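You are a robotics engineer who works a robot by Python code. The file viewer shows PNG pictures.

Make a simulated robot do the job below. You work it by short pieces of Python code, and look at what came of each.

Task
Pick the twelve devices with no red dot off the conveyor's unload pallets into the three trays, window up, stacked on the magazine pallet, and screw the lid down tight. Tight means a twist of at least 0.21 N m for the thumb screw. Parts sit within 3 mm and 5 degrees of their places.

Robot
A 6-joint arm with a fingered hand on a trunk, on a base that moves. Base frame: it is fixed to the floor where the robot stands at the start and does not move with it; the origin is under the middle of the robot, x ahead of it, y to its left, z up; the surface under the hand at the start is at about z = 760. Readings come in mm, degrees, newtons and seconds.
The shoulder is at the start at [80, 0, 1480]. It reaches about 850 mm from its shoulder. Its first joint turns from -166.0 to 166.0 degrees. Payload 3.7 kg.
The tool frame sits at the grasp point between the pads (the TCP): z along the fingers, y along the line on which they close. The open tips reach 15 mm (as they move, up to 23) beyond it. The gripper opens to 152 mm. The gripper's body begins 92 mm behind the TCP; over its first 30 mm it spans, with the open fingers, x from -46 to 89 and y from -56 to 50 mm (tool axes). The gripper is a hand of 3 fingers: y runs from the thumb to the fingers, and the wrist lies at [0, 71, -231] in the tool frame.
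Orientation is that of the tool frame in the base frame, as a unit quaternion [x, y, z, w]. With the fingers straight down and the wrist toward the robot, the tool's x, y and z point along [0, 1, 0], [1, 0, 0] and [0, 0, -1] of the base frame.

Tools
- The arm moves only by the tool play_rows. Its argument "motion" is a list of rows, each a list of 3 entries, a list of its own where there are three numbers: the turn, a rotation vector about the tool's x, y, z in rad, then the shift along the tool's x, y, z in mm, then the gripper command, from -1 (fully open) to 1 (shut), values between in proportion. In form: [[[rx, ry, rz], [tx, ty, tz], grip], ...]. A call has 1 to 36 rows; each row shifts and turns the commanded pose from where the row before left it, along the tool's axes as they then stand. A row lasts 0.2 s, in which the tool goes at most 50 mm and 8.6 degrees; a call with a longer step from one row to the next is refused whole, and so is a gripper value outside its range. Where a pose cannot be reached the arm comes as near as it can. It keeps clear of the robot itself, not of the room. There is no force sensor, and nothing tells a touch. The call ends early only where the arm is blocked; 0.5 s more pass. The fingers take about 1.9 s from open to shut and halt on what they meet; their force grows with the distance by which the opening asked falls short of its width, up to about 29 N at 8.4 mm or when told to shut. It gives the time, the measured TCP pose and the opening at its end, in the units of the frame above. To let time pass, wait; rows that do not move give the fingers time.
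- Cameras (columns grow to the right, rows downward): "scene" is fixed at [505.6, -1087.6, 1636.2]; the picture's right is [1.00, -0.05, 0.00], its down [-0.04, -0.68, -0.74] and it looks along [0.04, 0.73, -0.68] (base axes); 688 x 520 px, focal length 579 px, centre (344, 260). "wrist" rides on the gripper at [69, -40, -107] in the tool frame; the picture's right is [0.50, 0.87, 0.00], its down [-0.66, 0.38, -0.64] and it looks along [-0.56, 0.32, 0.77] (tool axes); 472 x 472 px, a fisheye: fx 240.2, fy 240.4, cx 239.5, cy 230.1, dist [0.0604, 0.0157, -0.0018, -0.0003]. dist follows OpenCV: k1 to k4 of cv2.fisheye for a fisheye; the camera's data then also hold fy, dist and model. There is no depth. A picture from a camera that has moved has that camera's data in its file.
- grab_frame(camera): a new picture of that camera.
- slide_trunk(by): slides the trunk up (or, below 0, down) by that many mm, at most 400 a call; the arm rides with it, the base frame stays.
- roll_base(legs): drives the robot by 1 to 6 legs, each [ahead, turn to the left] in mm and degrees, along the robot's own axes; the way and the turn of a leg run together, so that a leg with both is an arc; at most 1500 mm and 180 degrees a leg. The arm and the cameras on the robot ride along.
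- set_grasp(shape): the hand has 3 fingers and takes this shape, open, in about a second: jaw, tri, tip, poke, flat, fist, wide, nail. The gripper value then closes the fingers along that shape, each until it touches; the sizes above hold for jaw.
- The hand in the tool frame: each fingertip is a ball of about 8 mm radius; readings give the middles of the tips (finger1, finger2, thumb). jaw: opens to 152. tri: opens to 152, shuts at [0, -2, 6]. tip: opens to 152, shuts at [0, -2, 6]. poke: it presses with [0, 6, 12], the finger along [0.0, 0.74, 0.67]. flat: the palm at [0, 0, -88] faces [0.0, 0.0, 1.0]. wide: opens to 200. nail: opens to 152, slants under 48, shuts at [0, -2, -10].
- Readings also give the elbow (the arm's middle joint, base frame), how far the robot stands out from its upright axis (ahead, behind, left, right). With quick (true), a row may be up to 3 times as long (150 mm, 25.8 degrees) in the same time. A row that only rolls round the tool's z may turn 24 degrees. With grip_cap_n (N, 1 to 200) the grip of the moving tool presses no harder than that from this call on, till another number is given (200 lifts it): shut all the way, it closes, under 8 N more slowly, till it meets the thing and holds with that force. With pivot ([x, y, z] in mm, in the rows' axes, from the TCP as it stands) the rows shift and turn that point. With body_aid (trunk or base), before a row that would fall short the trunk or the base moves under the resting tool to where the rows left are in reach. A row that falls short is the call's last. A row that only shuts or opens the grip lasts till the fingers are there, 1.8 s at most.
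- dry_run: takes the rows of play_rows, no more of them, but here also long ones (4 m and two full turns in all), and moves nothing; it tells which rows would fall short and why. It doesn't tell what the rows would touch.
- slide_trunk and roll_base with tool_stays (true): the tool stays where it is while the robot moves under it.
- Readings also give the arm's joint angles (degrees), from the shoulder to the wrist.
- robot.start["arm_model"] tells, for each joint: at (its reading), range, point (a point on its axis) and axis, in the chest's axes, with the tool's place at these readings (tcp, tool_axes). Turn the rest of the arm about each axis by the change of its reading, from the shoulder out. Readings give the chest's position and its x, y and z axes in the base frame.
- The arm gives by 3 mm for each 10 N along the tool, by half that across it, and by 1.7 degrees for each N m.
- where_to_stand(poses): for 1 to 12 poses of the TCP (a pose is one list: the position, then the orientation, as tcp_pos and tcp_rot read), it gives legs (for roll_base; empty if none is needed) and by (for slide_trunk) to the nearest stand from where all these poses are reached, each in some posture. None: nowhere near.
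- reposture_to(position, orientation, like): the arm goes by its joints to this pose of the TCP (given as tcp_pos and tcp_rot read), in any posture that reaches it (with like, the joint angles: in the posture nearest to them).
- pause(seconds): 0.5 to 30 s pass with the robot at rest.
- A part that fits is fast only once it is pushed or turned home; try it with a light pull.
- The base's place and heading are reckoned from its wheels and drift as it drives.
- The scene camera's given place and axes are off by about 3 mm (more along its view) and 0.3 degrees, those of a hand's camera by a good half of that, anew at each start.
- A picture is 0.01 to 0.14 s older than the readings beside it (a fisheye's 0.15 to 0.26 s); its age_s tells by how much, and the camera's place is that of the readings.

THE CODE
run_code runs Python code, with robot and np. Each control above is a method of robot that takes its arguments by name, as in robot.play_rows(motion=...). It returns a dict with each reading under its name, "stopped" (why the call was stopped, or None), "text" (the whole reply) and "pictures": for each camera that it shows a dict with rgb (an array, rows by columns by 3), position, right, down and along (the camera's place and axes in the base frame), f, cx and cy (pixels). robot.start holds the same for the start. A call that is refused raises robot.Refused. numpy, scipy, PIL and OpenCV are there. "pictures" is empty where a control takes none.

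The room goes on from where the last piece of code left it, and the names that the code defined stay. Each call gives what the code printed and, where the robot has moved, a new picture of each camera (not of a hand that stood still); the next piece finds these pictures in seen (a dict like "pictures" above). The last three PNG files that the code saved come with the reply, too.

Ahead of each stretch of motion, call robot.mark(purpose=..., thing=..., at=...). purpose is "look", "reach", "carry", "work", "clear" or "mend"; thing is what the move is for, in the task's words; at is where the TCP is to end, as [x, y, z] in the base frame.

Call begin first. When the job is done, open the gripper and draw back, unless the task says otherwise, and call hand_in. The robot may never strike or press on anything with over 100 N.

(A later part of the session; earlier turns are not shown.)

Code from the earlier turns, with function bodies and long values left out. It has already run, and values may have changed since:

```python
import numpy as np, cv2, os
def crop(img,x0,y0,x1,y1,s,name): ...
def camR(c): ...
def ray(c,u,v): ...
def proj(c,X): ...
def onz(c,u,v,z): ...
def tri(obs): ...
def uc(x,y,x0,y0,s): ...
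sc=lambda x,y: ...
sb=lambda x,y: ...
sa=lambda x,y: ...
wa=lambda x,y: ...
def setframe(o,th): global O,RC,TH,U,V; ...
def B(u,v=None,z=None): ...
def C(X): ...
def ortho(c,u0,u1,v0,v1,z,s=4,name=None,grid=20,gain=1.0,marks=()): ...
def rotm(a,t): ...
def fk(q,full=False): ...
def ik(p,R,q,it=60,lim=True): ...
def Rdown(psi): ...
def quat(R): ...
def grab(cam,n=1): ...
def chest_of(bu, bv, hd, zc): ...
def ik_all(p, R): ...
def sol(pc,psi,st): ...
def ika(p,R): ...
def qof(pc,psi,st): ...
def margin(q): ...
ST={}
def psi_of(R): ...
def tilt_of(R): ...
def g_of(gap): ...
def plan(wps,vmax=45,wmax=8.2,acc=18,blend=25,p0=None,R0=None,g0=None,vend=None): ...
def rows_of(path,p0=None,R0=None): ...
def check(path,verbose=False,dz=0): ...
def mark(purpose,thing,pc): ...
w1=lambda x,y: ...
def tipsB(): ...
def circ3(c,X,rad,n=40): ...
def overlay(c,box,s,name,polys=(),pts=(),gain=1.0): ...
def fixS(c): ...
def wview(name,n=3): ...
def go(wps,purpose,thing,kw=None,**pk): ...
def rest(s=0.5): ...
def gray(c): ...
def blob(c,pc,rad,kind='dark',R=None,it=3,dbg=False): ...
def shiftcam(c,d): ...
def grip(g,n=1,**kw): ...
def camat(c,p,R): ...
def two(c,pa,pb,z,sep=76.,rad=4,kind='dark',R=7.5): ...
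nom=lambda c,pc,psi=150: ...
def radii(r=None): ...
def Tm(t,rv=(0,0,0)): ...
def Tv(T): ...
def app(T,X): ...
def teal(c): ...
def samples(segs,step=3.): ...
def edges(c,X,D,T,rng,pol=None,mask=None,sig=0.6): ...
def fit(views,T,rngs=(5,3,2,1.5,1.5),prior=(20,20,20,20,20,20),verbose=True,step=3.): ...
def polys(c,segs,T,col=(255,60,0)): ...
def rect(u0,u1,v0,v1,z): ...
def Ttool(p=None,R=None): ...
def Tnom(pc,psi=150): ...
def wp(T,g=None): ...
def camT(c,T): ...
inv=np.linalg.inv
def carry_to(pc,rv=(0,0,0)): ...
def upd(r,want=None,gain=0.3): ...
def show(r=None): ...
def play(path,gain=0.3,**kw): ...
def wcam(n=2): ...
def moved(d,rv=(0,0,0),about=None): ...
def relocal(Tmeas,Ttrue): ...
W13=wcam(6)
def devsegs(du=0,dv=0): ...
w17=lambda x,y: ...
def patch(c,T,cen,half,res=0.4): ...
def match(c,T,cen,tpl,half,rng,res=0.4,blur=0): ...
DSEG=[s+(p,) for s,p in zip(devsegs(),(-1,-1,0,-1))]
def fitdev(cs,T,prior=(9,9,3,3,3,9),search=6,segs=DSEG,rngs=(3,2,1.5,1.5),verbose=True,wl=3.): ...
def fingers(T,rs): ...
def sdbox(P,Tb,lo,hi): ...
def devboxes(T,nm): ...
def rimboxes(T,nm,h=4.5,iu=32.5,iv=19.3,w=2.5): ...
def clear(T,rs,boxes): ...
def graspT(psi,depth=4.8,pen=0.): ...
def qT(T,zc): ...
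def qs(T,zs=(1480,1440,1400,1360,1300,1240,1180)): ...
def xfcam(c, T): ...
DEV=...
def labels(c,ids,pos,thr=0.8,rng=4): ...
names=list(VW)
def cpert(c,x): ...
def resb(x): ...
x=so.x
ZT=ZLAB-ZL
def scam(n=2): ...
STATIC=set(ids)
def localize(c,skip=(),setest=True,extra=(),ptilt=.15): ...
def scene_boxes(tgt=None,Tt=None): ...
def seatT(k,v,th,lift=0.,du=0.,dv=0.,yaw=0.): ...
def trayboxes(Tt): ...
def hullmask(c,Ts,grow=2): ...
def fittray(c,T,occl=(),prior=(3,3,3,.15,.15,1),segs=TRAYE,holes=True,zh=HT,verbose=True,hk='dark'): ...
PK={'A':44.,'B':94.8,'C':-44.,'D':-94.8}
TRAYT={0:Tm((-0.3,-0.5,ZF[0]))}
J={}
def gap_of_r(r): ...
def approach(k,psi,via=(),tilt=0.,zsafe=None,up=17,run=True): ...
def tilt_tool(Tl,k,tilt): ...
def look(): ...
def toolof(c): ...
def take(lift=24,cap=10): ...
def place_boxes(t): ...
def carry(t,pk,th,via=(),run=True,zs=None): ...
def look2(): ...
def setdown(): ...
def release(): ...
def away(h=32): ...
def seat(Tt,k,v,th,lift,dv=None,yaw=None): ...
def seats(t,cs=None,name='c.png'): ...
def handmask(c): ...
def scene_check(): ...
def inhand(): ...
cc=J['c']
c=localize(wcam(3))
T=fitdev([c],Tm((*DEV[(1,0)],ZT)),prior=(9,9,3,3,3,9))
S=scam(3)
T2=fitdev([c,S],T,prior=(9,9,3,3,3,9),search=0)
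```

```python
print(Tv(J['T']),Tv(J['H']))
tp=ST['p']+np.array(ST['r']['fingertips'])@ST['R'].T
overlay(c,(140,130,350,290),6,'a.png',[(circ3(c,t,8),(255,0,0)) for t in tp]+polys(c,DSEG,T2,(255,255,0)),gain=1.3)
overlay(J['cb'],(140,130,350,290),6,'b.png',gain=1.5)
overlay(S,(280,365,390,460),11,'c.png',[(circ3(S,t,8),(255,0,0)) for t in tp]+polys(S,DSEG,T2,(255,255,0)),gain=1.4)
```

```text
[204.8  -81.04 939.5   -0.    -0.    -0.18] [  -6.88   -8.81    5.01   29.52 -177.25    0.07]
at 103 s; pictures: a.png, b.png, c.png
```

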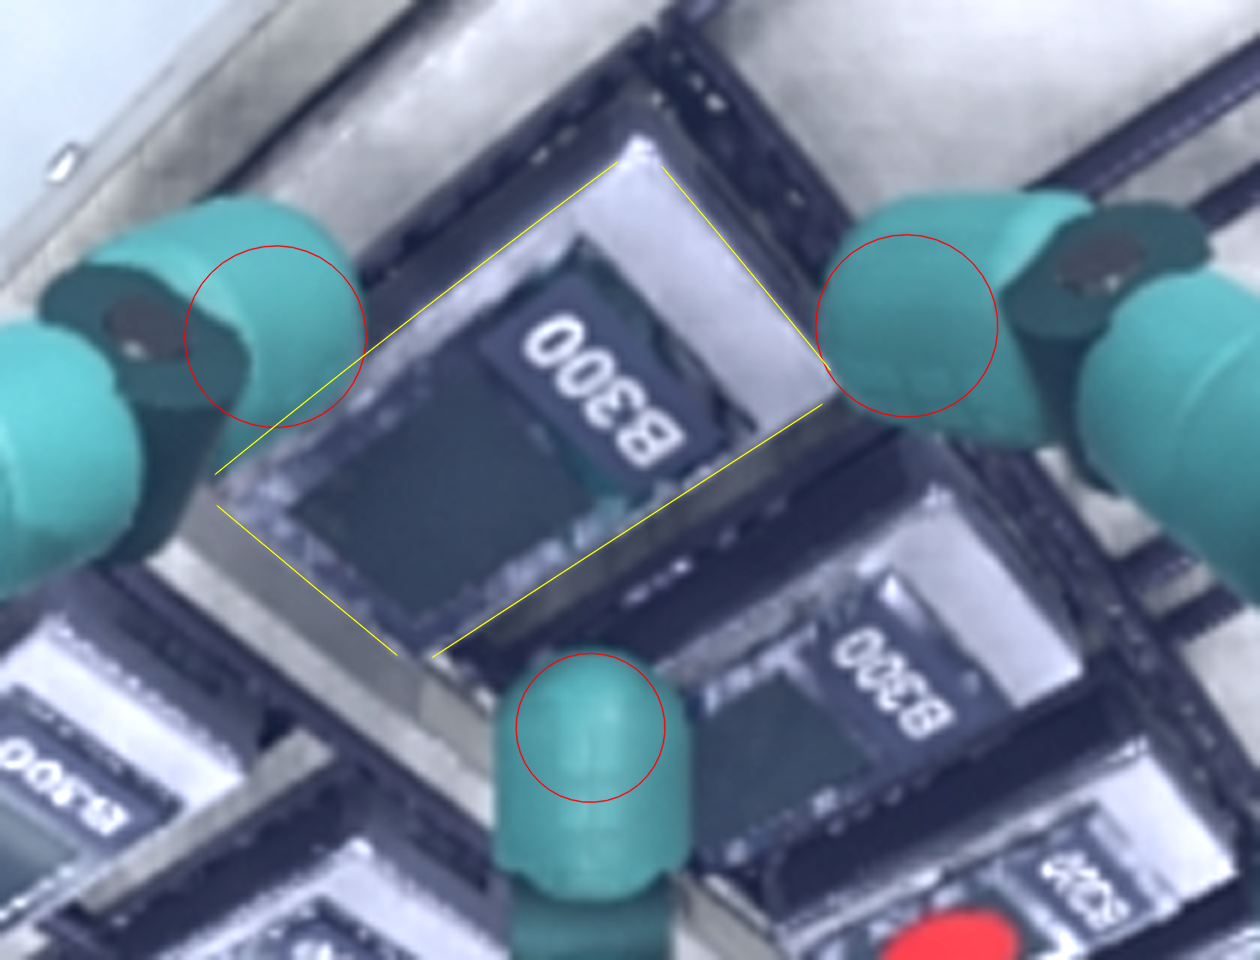

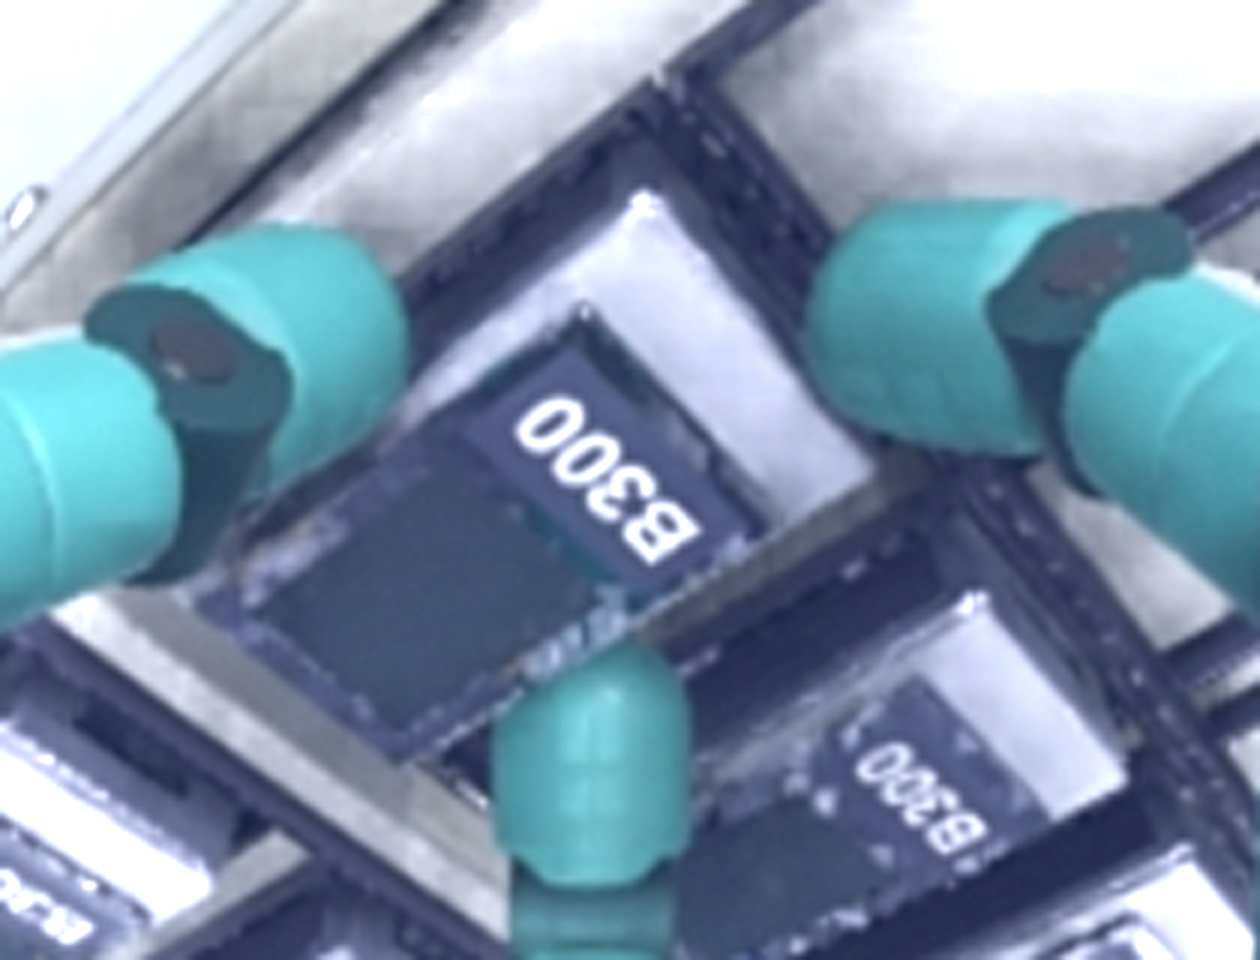

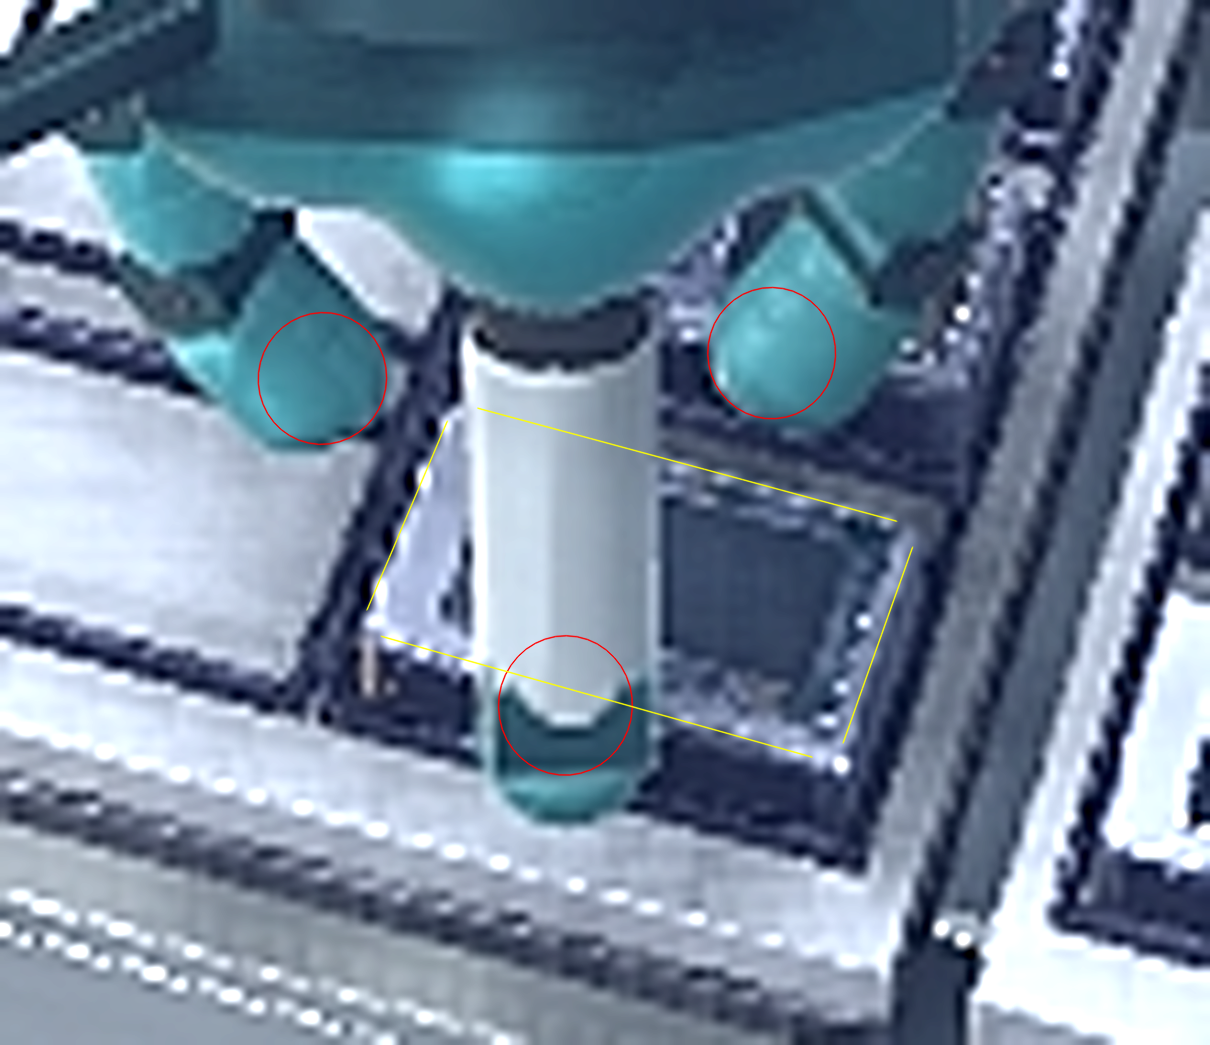

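```python
STATIC.add((1,0))
def options(t,pk,ths,yds,H=None,rs=None):
    H=J['H'] if H is None else H;rs=radii()[0] if rs is None else rs
    for th in ths:
        for yaw,dv in yds:
            Ts=seat(TRAYT[t],t,PK[pk],th,0,dv,yaw)@inv(H);print('  th',th,'yaw',yaw,'dv',dv,clear(Ts,rs,place_boxes(t)),'open',clear(Ts,np.max(rs)+1,place_boxes(t)))
k=(1,0)
for psi in (114,117,120):
    G,r0=graspT(psi,2.6);Td=Tm((*DEV[k],ZT));Tl=tilt_tool(Td@G,k,2.)
    print(psi,r0,app(inv(Td),np.array([f[0] for f in fingers(Tl,r0)])).round(1).tolist(),clear(Tl,r0+1.7,scene_boxes(k,Td)))
    options(0,'D',(5.5,7),[(-1.2,-.1)],inv(Tl)@Td,r0)
print('B as placed, approx');G,r0=graspT(123,2.6);options(0,'B',(5.5,),[(1.2,-.1)],inv(G),r0)
```

```text
114 29.95537255532511 [[-39.0, 4.7, -1.0], [8.4, 25.8, -2.7], [3.0, -25.8, -2.5]] [{'dev': 1.7}, {'rim': 3.0, 'dev': 1.4, '(1, 1)': -1.5, '(1, 1)cap': -0.4}, {'rim': 3.4, 'dev': 1.6}]
  th 5.5 yaw -1.2 dv -0.1 [{'post': 2.1}, {'nb': 0.6, 'nbcap': 2.2}, {'rim': 3.5}] open [{'post': 2.3}, {'nb': -0.0, 'nbcap': 1.5}, {'rim': 3.8}]
  th 7 yaw -1.2 dv -0.1 [{'post': 1.6}, {'nb': 1.6, 'nbcap': 3.2}, {'rim': 3.4}] open [{'post': 1.7}, {'nb': 0.9, 'nbcap': 2.6}, {'rim': 3.8}]
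117 29.83215782568085 [[-39.0, 2.3, -1.0], [7.0, 25.8, -2.6], [4.3, -25.8, -2.5]] [{'dev': 1.7}, {'rim': 3.0, 'dev': 1.4, '(1, 1)': -1.6, '(1, 1)cap': -0.6}, {'rim': 3.4, 'dev': 1.5}]
  th 5.5 yaw -1.2 dv -0.1 [{'post': -0.3}, {'nb': 0.6, 'nbcap': 2.0}, {'rim': 3.4}] open [{'post': -0.3}, {'nb': -0.1, 'nbcap': 1.4}, {'rim': 3.8}]
  th 7 yaw -1.2 dv -0.1 [{'post': -0.9}, {'nb': 1.6, 'nbcap': 3.1}, {'rim': 3.4}] open [{'post': -0.8}, {'nb': 0.9, 'nbcap': 2.5}, {'rim': 3.8}]
120 29.79127389018469 [[-39.0, 0.0, -1.0], [5.7, 25.8, -2.6], [5.7, -25.8, -2.6]] [{'dev': 1.7}, {'rim': 3.1, 'dev': 1.5, '(1, 1)': -1.7, '(1, 1)cap': -0.8}, {'rim': 3.3, 'dev': 1.5}]
  th 5.5 yaw -1.2 dv -0.1 [{'post': -2.9}, {'nb': 0.6, 'nbcap': 1.9}, {'rim': 3.4}] open [{'post': -2.9}, {'nb': -0.1, 'nbcap': 1.3}, {'rim': 3.8}]
  th 7 yaw -1.2 dv -0.1 [{'post': -3.4}, {'nb': 1.5, 'nbcap': 3.1}, {'rim': 3.4}] open [{'post': -3.4}, {'nb': 0.8, 'nbcap': 2.4}, {'rim': 3.7}]
B as placed, approx
  th 5.5 yaw 1.2 dv -0.1 [{'post': -0.3, 'pin': 3.5, 'nb': -0.0}, {'rim': 3.4, 'nb': 1.3}, {'nb': -1.5, 'nbcap': 1.7}] open [{'post': -0.2, 'pin': 3.6, 'nb': 1.0}, {'rim': 3.8, 'nb': 2.2}, {'nb': -0.6, 'nbcap': 1.1}]
at 103 s; pictures: none, as the robot has not moved
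```

```python
def depths(c,T):
    return app(inv(T)@toolof(c),np.array(ST['r']['fingertips'])).round(1).tolist()
def down(purpose='reach'):
    k=J['k'];path=plan([wp(T,g_of(gap_of_r(J['ro']))) for T in J['W']],vmax=6,acc=4,blend=1.5,vend=2);p,R,g=path[-1]
    path+=[(p,R,g)];print('margins',check(path));mark(purpose,'device',C(p));play(path,gain=0)
    c=localize(wcam(2),skip=[k],setest=False);Tb=fitdev([c],J['T'],prior=(9,9,.05,.05,.05,9));J['cd']=c;J['Td']=Tb
    hh=toolof(c)[:3,3]-C(ST['p']);D=depths(c,Tb);print('  hand off',hh,'device moved',Tv(inv(J['T'])@Tb),'\n  tips',D);return hh,np.array(D)
def close(cap=10,purpose='reach'):
    k=J['k'];grip(g_of(2*J['r0']-16-10),2,grip_cap_n=cap)
    c=localize(wcam(2),skip=[k],setest=False);Tb=fitdev([c],J['Td'],prior=(9,9,.05,.05,.05,9));H=inv(toolof(c))@Tb
    D=depths(c,Tb);print('  hand off',toolof(c)[:3,3]-C(ST['p']),'device moved',Tv(inv(J['T'])@Tb),'\n  tips',D);J['H']=H;J['cb']=c;return np.array(D)
def lift(h=22):
    STATIC.discard(J['k'])
    go([wp(moved(np.array([0,0,h])))],'carry','device',vmax=10,acc=3,vend=10,kw=dict(gain=0));inhand()
psi=116.5;r0=graspT(psi)[1];J.update(k=(1,0),psi=psi,r0=r0,ro=r0+1.7,tilt=2.)
look()
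hh,D=down('mend')
overlay(J['cd'],(140,130,350,290),6,'a.png',gain=1.4);
```

```text
loc [(1, 0), (1, 1), (1, 2), (1, 3), (2, 0), (2, 1), (2, 3), (3, 1), (3, 2)] corr [-0.66  0.16 -0.12  0.01 -0.08 -0.12] sd [0.23 0.24 0.31] res 0.70 | tool [193.92 -81.35 964.39] reading-tool [ 1.18  2.01 -1.59]
  n 34 med 0.24 {0: 0.1, 2: 0.0, 3: -0.2} labels 2
  device [205.14 -80.91 939.5   -0.    -0.    -0.7 ] map [204.84 -81.05]
  depth -4 dv 0.0 [{'dev': 3.2}, {'dev': 2.2, '(1, 1)': 1.7, '(1, 1)cap': 2.8}, {'dev': 2.3}]
  depth 0 dv -0.6 [{'dev': 1.8}, {'dev': 0.9, 'devcap': 4.2, '(1, 1)': 0.2, '(1, 1)cap': 1.2}, {'dev': 2.1}]
  depth 3.4 dv 2.4 [{'rim': 4.0, 'dev': 1.7}, {'rim': 1.4, 'dev': 3.9, '(1, 1)': -4.1, '(1, 1)cap': -3.1}, {'rim': 1.6, 'dev': -0.9, 'devcap': 2.9}]
margins [34, 36, 38, 39, 39, 39]
t 104.7  tcp [197.54 -75.79 943.9 ] est [196.16 -77.54 942.62] psi 116.3 tilt [-2.24  0.29] gap 47.7 r [32.3 28.4 32. ] tz [6.1 5.  5.8] chest 1478.2
  err [1.38 1.76 1.28]
  loc [(1, 1), (1, 2), (2, 0)] corr [ 2.79 -2.75  2.01  0.54  0.04  0.13] sd [0.46 0.51 0.51] res 0.22 | tool [198.73 -79.21 945.21] reading-tool [-1.19  3.42 -1.31]
  n 31 med 0.26 {0: -0.1, 1: -0.2, 2: -0.1, 3: 0.1} labels 2
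  hand off [ 2.57 -1.67  2.59] device moved [ 0.8  -0.39  0.    0.   -0.    0.43] 
  tips [[-39.7, 3.4, 0.8], [8.4, 25.7, 0.4], [7.0, -26.4, -0.9]]
at 105 s; pictures: scene, wrist, a.png
```

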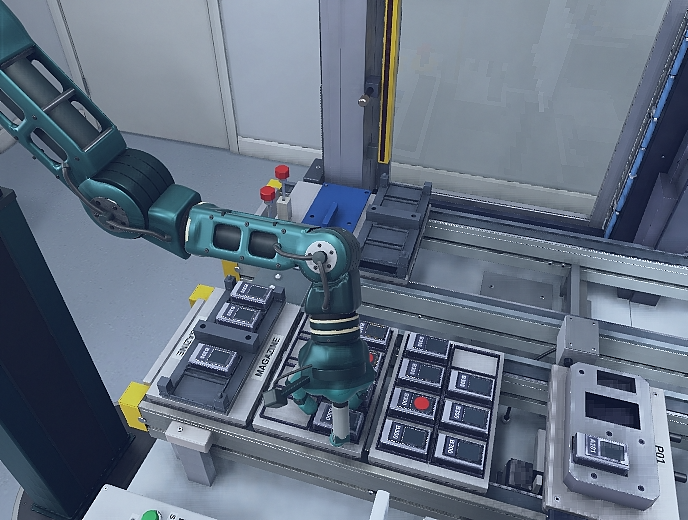

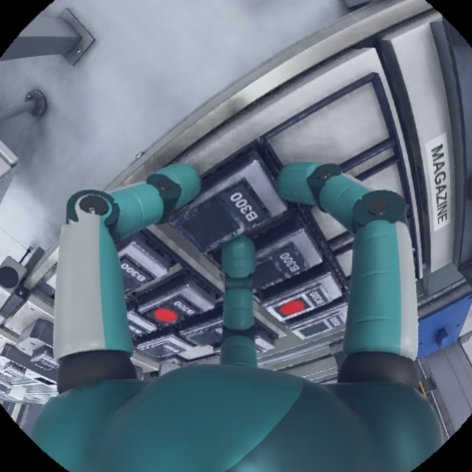

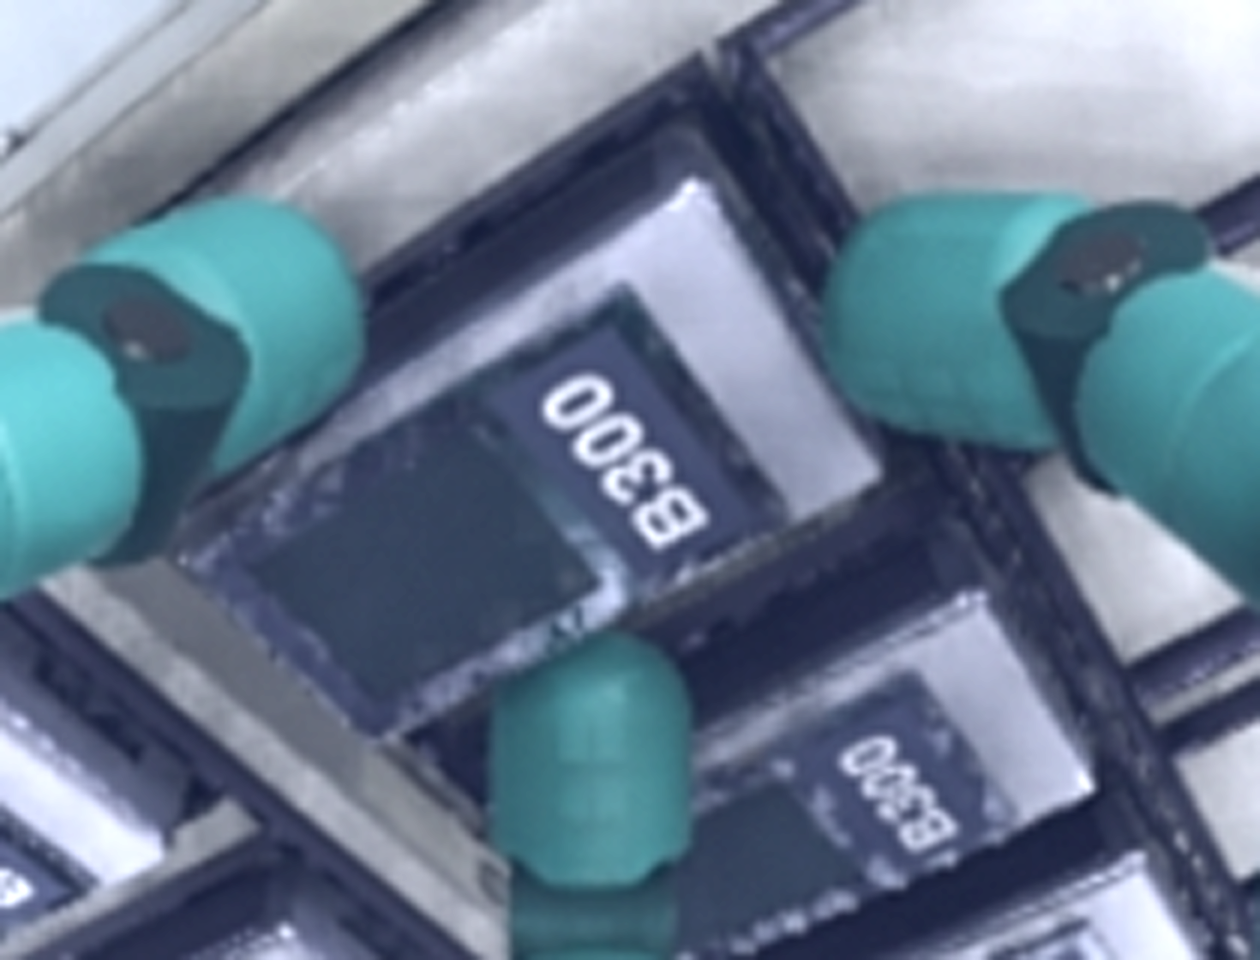

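```python
def look():
    k=J['k'];c=localize(wcam(3));T=fitdev([c],Tm((*DEV[k],ZT)),prior=(9,9,.05,.05,.05,9));J['T']=T;J['c']=c
    print('  device',Tv(T),'map',DEV[k]);ways()
    overlay(c,(90,40,390,300),4,'a.png',[(circ3(c,t,8),(255,0,0)) for t in ST['p']+np.array(ST['r']['fingertips'])@ST['R'].T]+polys(c,DSEG,T,(255,255,0)),gain=1.2)
def ways(deps=(-4,0,3.4)):
    k=J['k'];T=J['T'];bx=scene_boxes(k,T);nb=[b for b in bx if b[0][0]=='('];J['W']=[]
    for dep in deps:
        Tl=tilt_tool(Tm(T[:3,3],(0,0,np.clip(Tv(T)[5],-2,2)*.5))@graspT(J['psi'],dep)[0],k,J['tilt'])
        dvs=np.arange(-2.4,2.41,.1);cl=np.array([min([min(d.values(),default=9) for d in clear(Tm((0,dv,0))@Tl,J['ro'],nb)]) for dv in dvs])
        dv=dvs[np.argmax(np.minimum(cl,.2)-.01*abs(dvs))]
        Tl=Tm((0,dv,0))@Tl;J['W'].append(Tl);print('  depth',dep,'dv %.1f'%dv,clear(Tl,J['ro'],bx))
ways((3.2,))
assert J['W'][-1][1,3]<C(ST['p'])[1]-3
hh,D=down('mend')
overlay(J['cd'],(140,130,350,290),6,'a.png',gain=1.4);
```

```text
depth 3.2 dv -2.4 [{'rim': 4.2, 'dev': 1.7}, {'rim': 1.7, 'dev': -0.9, 'devcap': 2.9, '(1, 1)': 0.1, '(1, 1)cap': 1.2}, {'rim': 4.2, 'dev': 3.9}]
margins [39, 40, 40]
t 105.4  tcp [197.56 -79.93 943.5 ] est [196.16 -82.34 942.82] psi 116.3 tilt [-2.2   0.18] gap 48.0 r [32.3 32.  32. ] tz [6.1 7.1 5.8] chest 1478.2
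  err [1.4  2.41 0.68]
  loc [(1, 1), (1, 2), (2, 0), (2, 1)] corr [ 1.78 -1.44  1.5   0.55  0.05  0.18] sd [0.45 0.47 0.45] res 0.28 | tool [197.63 -82.65 944.9 ] reading-tool [-0.08  2.72 -1.4 ]
  n 39 med 0.25 {0: -0.1, 1: 0.1, 2: 0.1, 3: 0.2} labels 2
  hand off [ 1.47 -0.31  2.08] device moved [ 0.79 -1.   -0.    0.   -0.    0.52] 
  tips [[-40.8, 0.6, 0.5], [9.1, 26.1, -2.1], [6.0, -29.2, -1.2]]
at 105 s; pictures: scene, wrist, a.png
```

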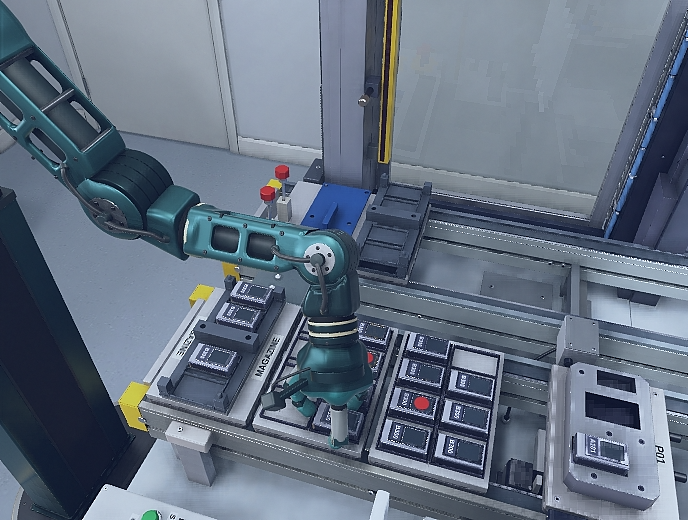

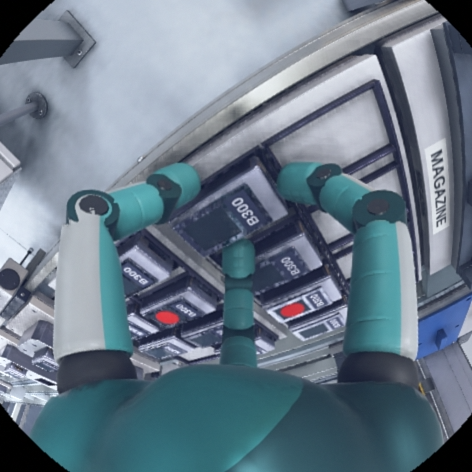

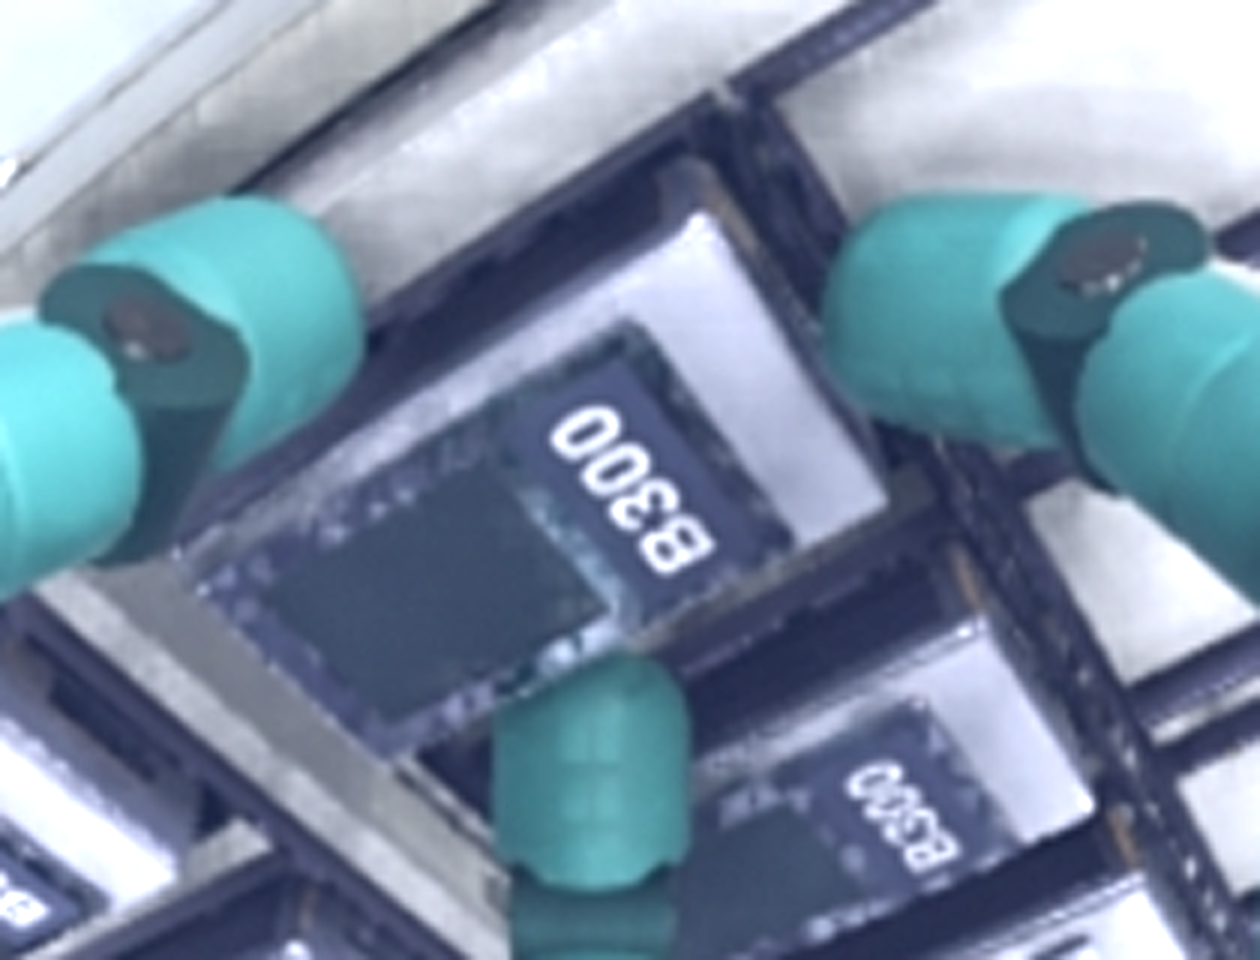

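```python
f2=C(tipsB()[1]);Tn=moved(np.array([-.3,0,.4]),(2,-2.3,0),about=f2);J['W']=[Tn]
print(Tv(inv(J['T'])@Tn)[:3],app(inv(J['Td'])@Tn,np.array(ST['r']['fingertips'])).round(1))
hh,D=down('mend')
overlay(J['cd'],(140,130,350,290),6,'a.png',gain=1.4);
```

```text
[-9.54 -1.79  2.08] [[-42.6   0.9  -4.1]
 [  7.4  26.3  -4. ]
 [  4.1 -29.1  -4.6]]
margins [40, 41, 41]
t 106.5  tcp [195.9  -81.81 942.7 ] est [195.58 -82.59 941.58] psi 116.2 tilt [-0.04  1.85] gap 48.4 r [32.3 34.2 32. ] tz [6.1 7.1 5.8] chest 1478.2
  err [0.32 0.77 1.12]
  loc [(1, 1), (1, 2), (1, 3), (2, 0), (2, 1), (3, 1), (3, 2)] corr [ 1.42 -2.4   1.12  0.19  0.28  0.09] sd [0.3  0.26 0.31] res 0.39 | tool [196.39 -84.58 942.71] reading-tool [-0.49  2.77 -0.01]
  n 37 med 0.25 {0: -0.2, 2: 0.2, 3: 0.1} labels 2
  hand off [ 0.81 -2.    1.13] device moved [ 0.44 -1.14  0.    0.   -0.   -0.24] 
  tips [[-41.4, -1.5, -2.8], [9.3, 26.4, -2.8], [5.7, -30.8, -3.7]]
at 106 s; pictures: scene, wrist, a.png
```

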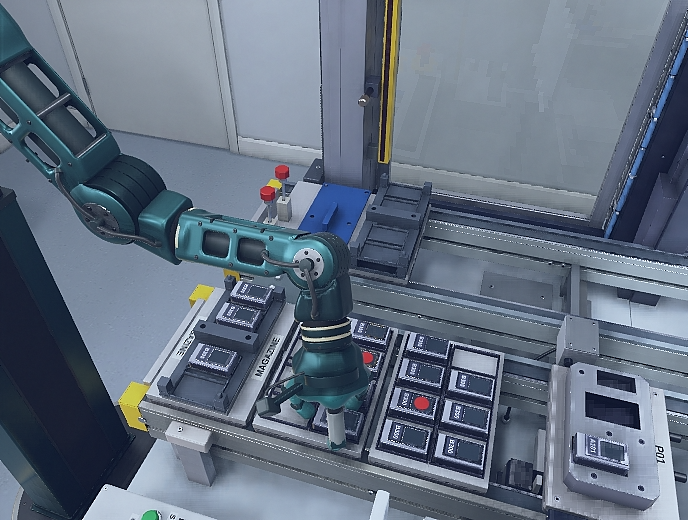

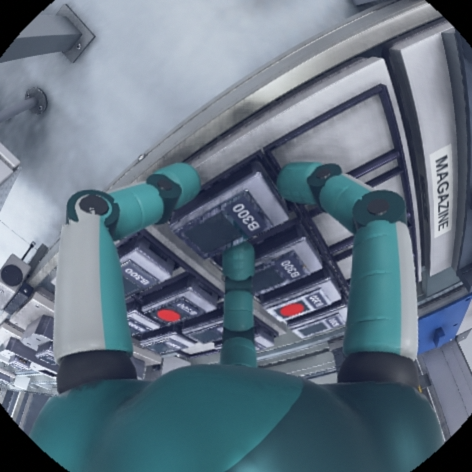

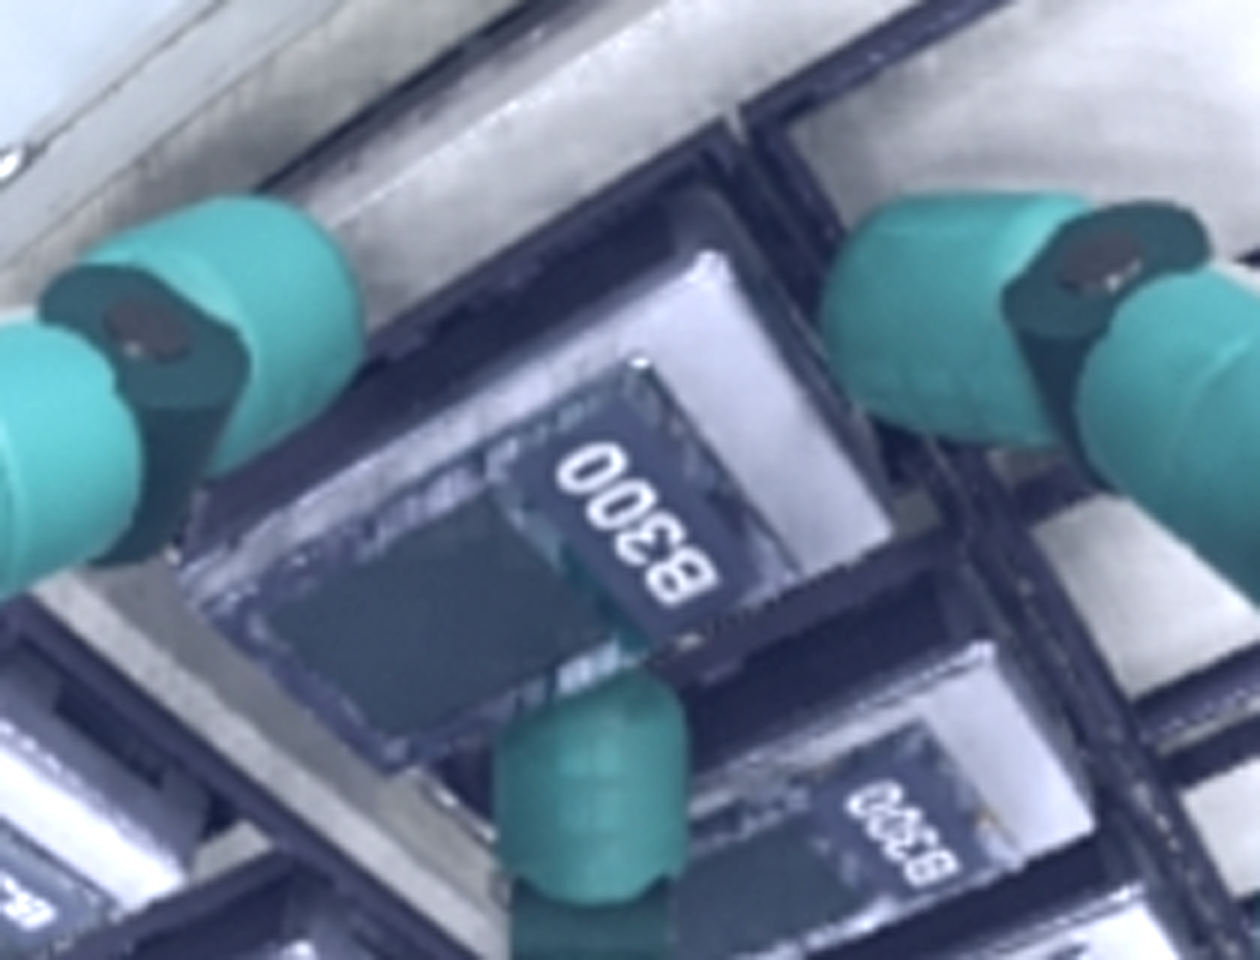

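```python
gc=g_of(2*J['r0']-16-10);T1=moved(np.array([0,1.5,0]));T2=moved(np.array([0,2.6,0]))
path=[(B(T1[:3,3]),ST['R'],g_of(gap_of_r(J['ro']-1.6))),(B(T2[:3,3]),ST['R'],gc),(B(T2[:3,3]),ST['R'],gc),(B(T2[:3,3]),ST['R'],gc)]
mark('reach','device',T2[:3,3]);play(path,gain=0,grip_cap_n=10)
def held():
    k=J['k'];c=localize(wcam(2),skip=[k],setest=False);Tb=fitdev([c],J['Td'],prior=(9,9,.05,.05,.05,9));H=inv(toolof(c))@Tb
    D=depths(c,Tb);print('  hand off',toolof(c)[:3,3]-C(ST['p']),'device moved',Tv(inv(J['T'])@Tb),'\n  tips',D);J['H']=H;J['cb']=c;return np.array(D)
D=held()
overlay(J['cb'],(140,130,350,290),6,'a.png',gain=1.4);
```

```text
t 107.6  tcp [195.1  -76.99 942.9 ] est [195.58 -79.99 941.58] psi 116.5 tilt [-0.35  1.97] gap 44.9 r [30.5 28.3 27.1] tz [5.6 5.  4.7] chest 1479.5
  err [-0.48  2.99  1.32]
  loc [(1, 1), (1, 2), (1, 3), (2, 0), (2, 1), (3, 2)] corr [ 1.24 -1.45  1.8   0.19  0.55  0.27] sd [0.4  0.27 0.31] res 0.39 | tool [195.52 -80.89 943.19] reading-tool [-0.42  3.89 -0.29]
  n 28 med 0.50 {0: -0.4, 1: 1.1, 2: -0.5, 3: 0.1} labels 2
  hand off [-0.06 -0.9   1.61] device moved [-0.94  0.63  0.    0.    0.    1.34] 
  tips [[-39.2, 0.9, -1.7], [7.2, 23.0, -0.5], [2.9, -24.8, -2.0]]
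at 108 s; pictures: scene, wrist, a.png
```

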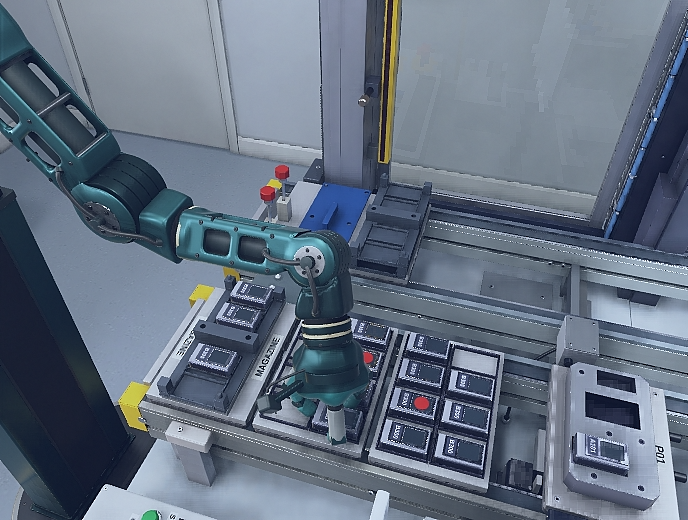

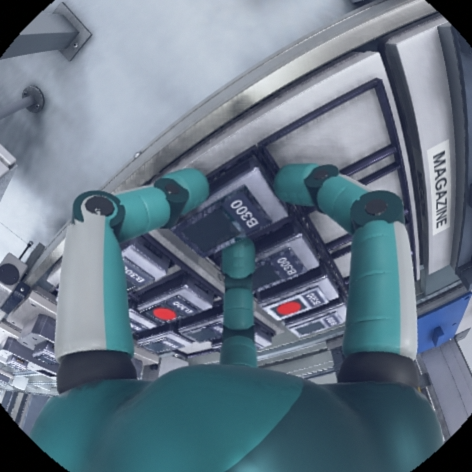

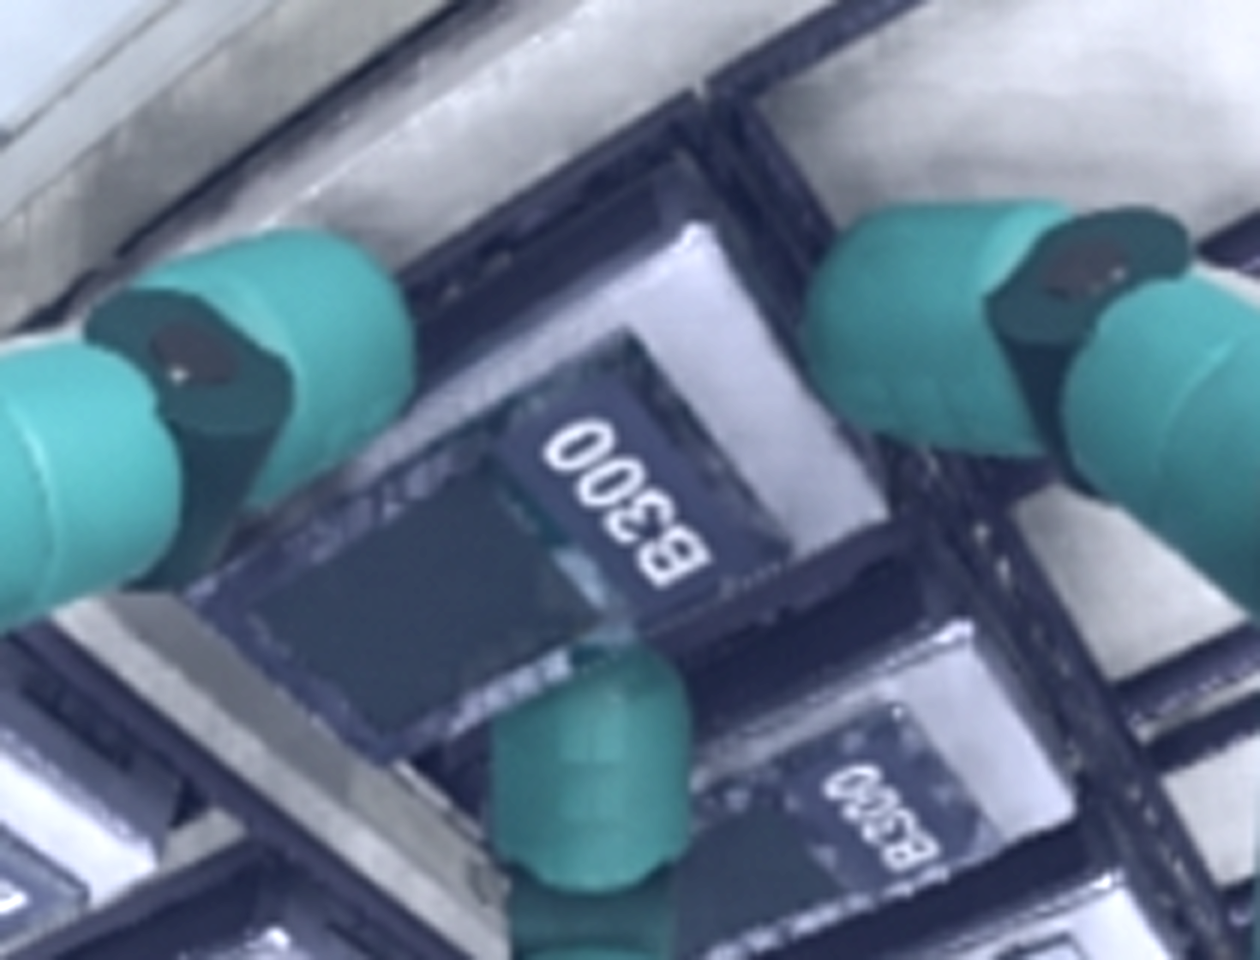

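```python
c=localize(wcam(4),skip=[(1,0),(1,1)],setest=False);S=scam(4)
for pr in[(9,9,.05,.05,.05,9),(9,9,3,3,3,9)]:
    Tb=fitdev([c],J['Td'],prior=pr);print(Tv(Tb),depths(c,Tb))
Tb=fitdev([c,S],Tb,prior=(9,9,3,3,3,9),search=0);print(Tv(Tb),depths(c,Tb))
Tn=fitdev([c],Tm((*DEV[(1,1)],ZT)),prior=(9,9,.05,.05,.05,9));print('nb',Tv(Tn))
overlay(c,(140,130,350,290),6,'a.png',polys(c,DSEG,Tb,(255,255,0)),gain=1.4)
overlay(S,(280,365,390,460),11,'c.png',polys(S,DSEG,Tb,(255,255,0)),gain=1.5);
```

```text
loc [(1, 2), (1, 3), (2, 0), (2, 1), (3, 2)] corr [ 0.45 -0.96  2.23  0.07  0.52  0.08] sd [0.41 0.3  0.35] res 0.19 | tool [195.01 -80.76 943.49] reading-tool [ 0.1   3.77 -0.59]
  n 27 med 0.50 {0: -0.4, 1: 1.0, 2: -0.5, 3: 0.1} labels 2
[203.79 -79.98 939.5    0.    -0.     0.5 ] [[-39.3, 0.7, -1.5], [7.1, 22.8, -0.2], [2.8, -25.0, -1.6]]
  n 26 med 0.31 {0: -0.2, 1: 1.3, 2: -0.1, 3: 0.3} labels 2
[203.48 -80.64 940.54   0.24  -0.26   0.18] [[-39.0, 1.1, -2.3], [7.3, 23.5, -1.4], [3.2, -24.4, -2.6]]
  n 26 med 0.26 {0: -0.2, 1: 1.1, 2: -0.1, 3: 0.2} labels 2
  n 25 med 0.60 {0: -0.9, 1: -0.4, 2: -0.0, 3: 0.0} labels 2
[203.62 -80.4  940.19   0.6   -0.37   0.18] [[-39.1, 0.9, -1.9], [7.2, 23.3, -1.2], [3.1, -24.6, -2.1]]
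  n 33 med 0.31 {0: 0.3, 2: -0.3, 3: -0.2} labels 2
nb [204.4  -25.23 939.5    0.    -0.     1.38]
at 108 s; pictures: a.png, c.png
```

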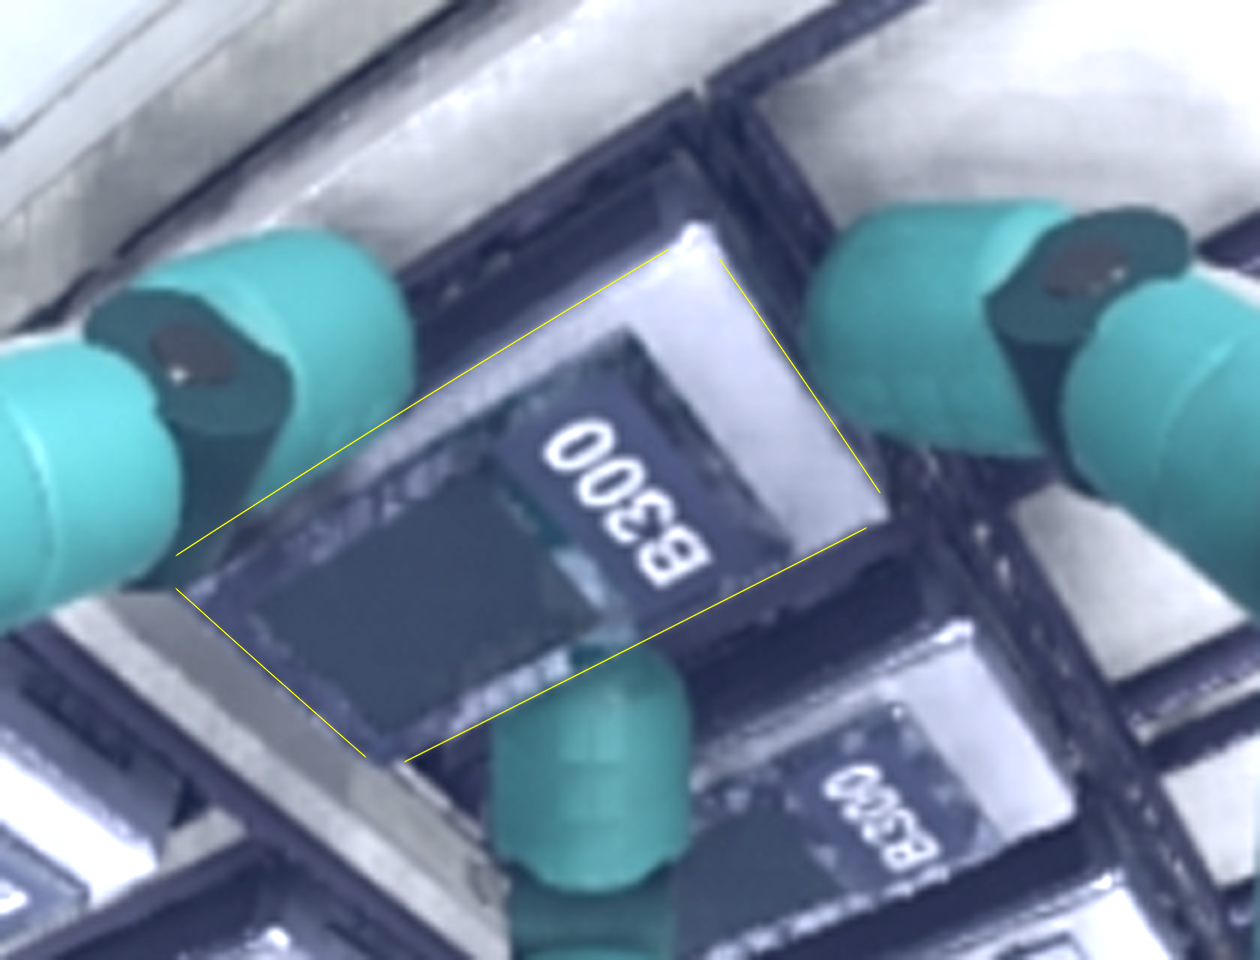

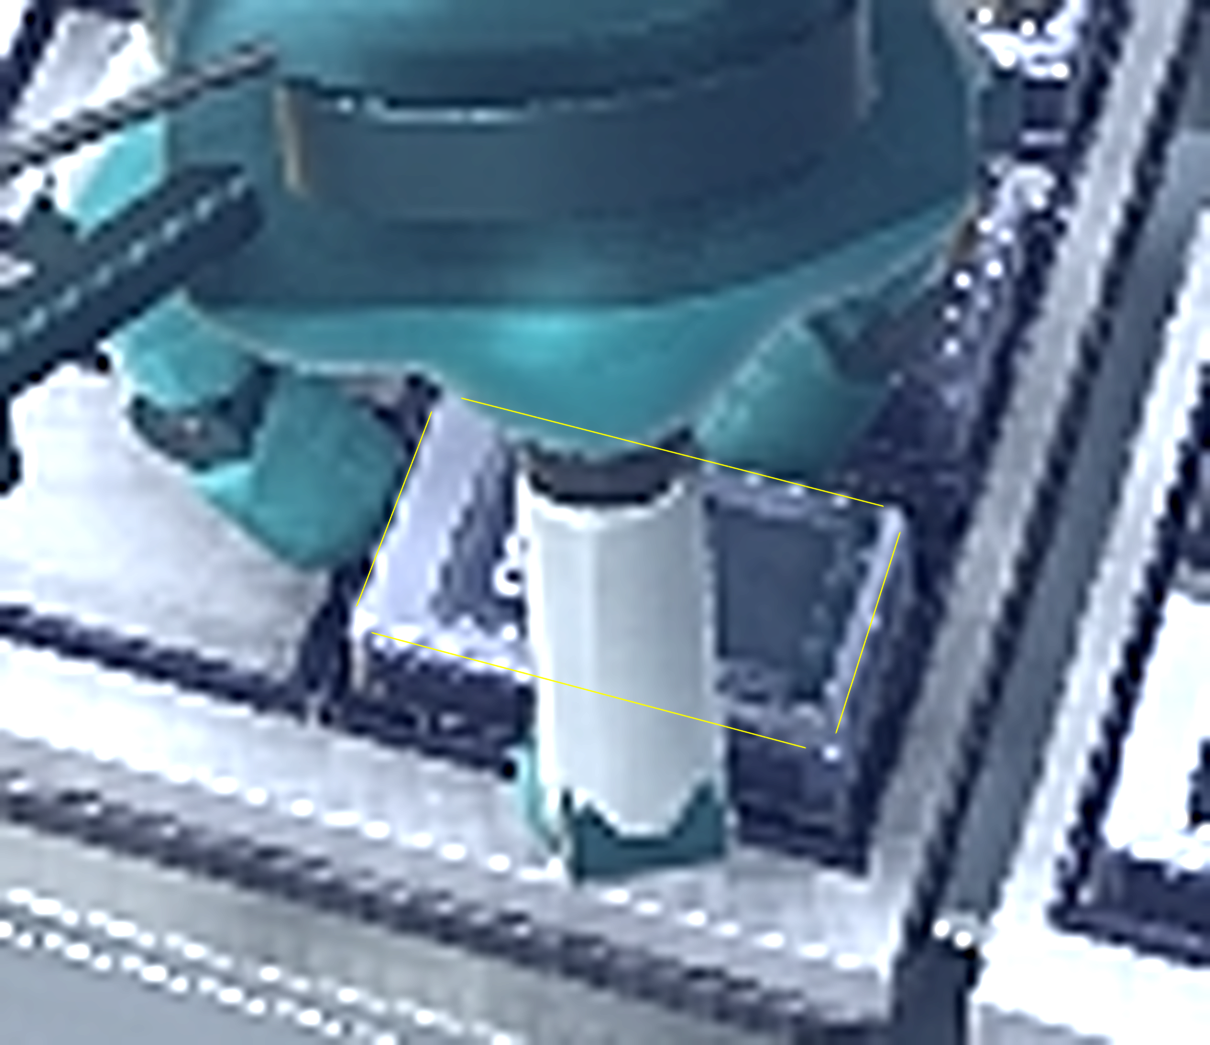

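```python
DEV[(1,1)]=np.array([204.4,-25.25]);J['H']=inv(toolof(c))@Tb;J['cb']=c
def lift(h=22,d=(0,0)):
    STATIC.discard(J['k'])
    go([wp(moved(np.array([d[0],d[1],h])))],'carry','device',vmax=10,acc=3,vend=10,kw=dict(gain=0));inhand()
lift(22)
```

```text
margins [41, 40, 38, 37]
t 108.9  tcp [196.17 -75.54 962.9 ] est [195.58 -79.99 963.58] psi 116.4 tilt [-0.    1.75] gap 45.0 r [27.7 27.9 27.4] tz [5.6 5.2 5.1] chest 1479.4
  err [ 0.59  4.44 -0.68]
  n 29 med 0.25 {0: -0.2, 1: -0.8, 2: 0.2, 3: -0.2} labels 2
  change in hand [ 2.38 -0.79  0.12 -0.16  0.05 -1.79] 
  tips in device frame [[-38.8, 1.6, -2.0], [4.0, 23.7, -1.5], [1.8, -23.9, -2.7]]
at 109 s; pictures: scene, wrist, b.png
```

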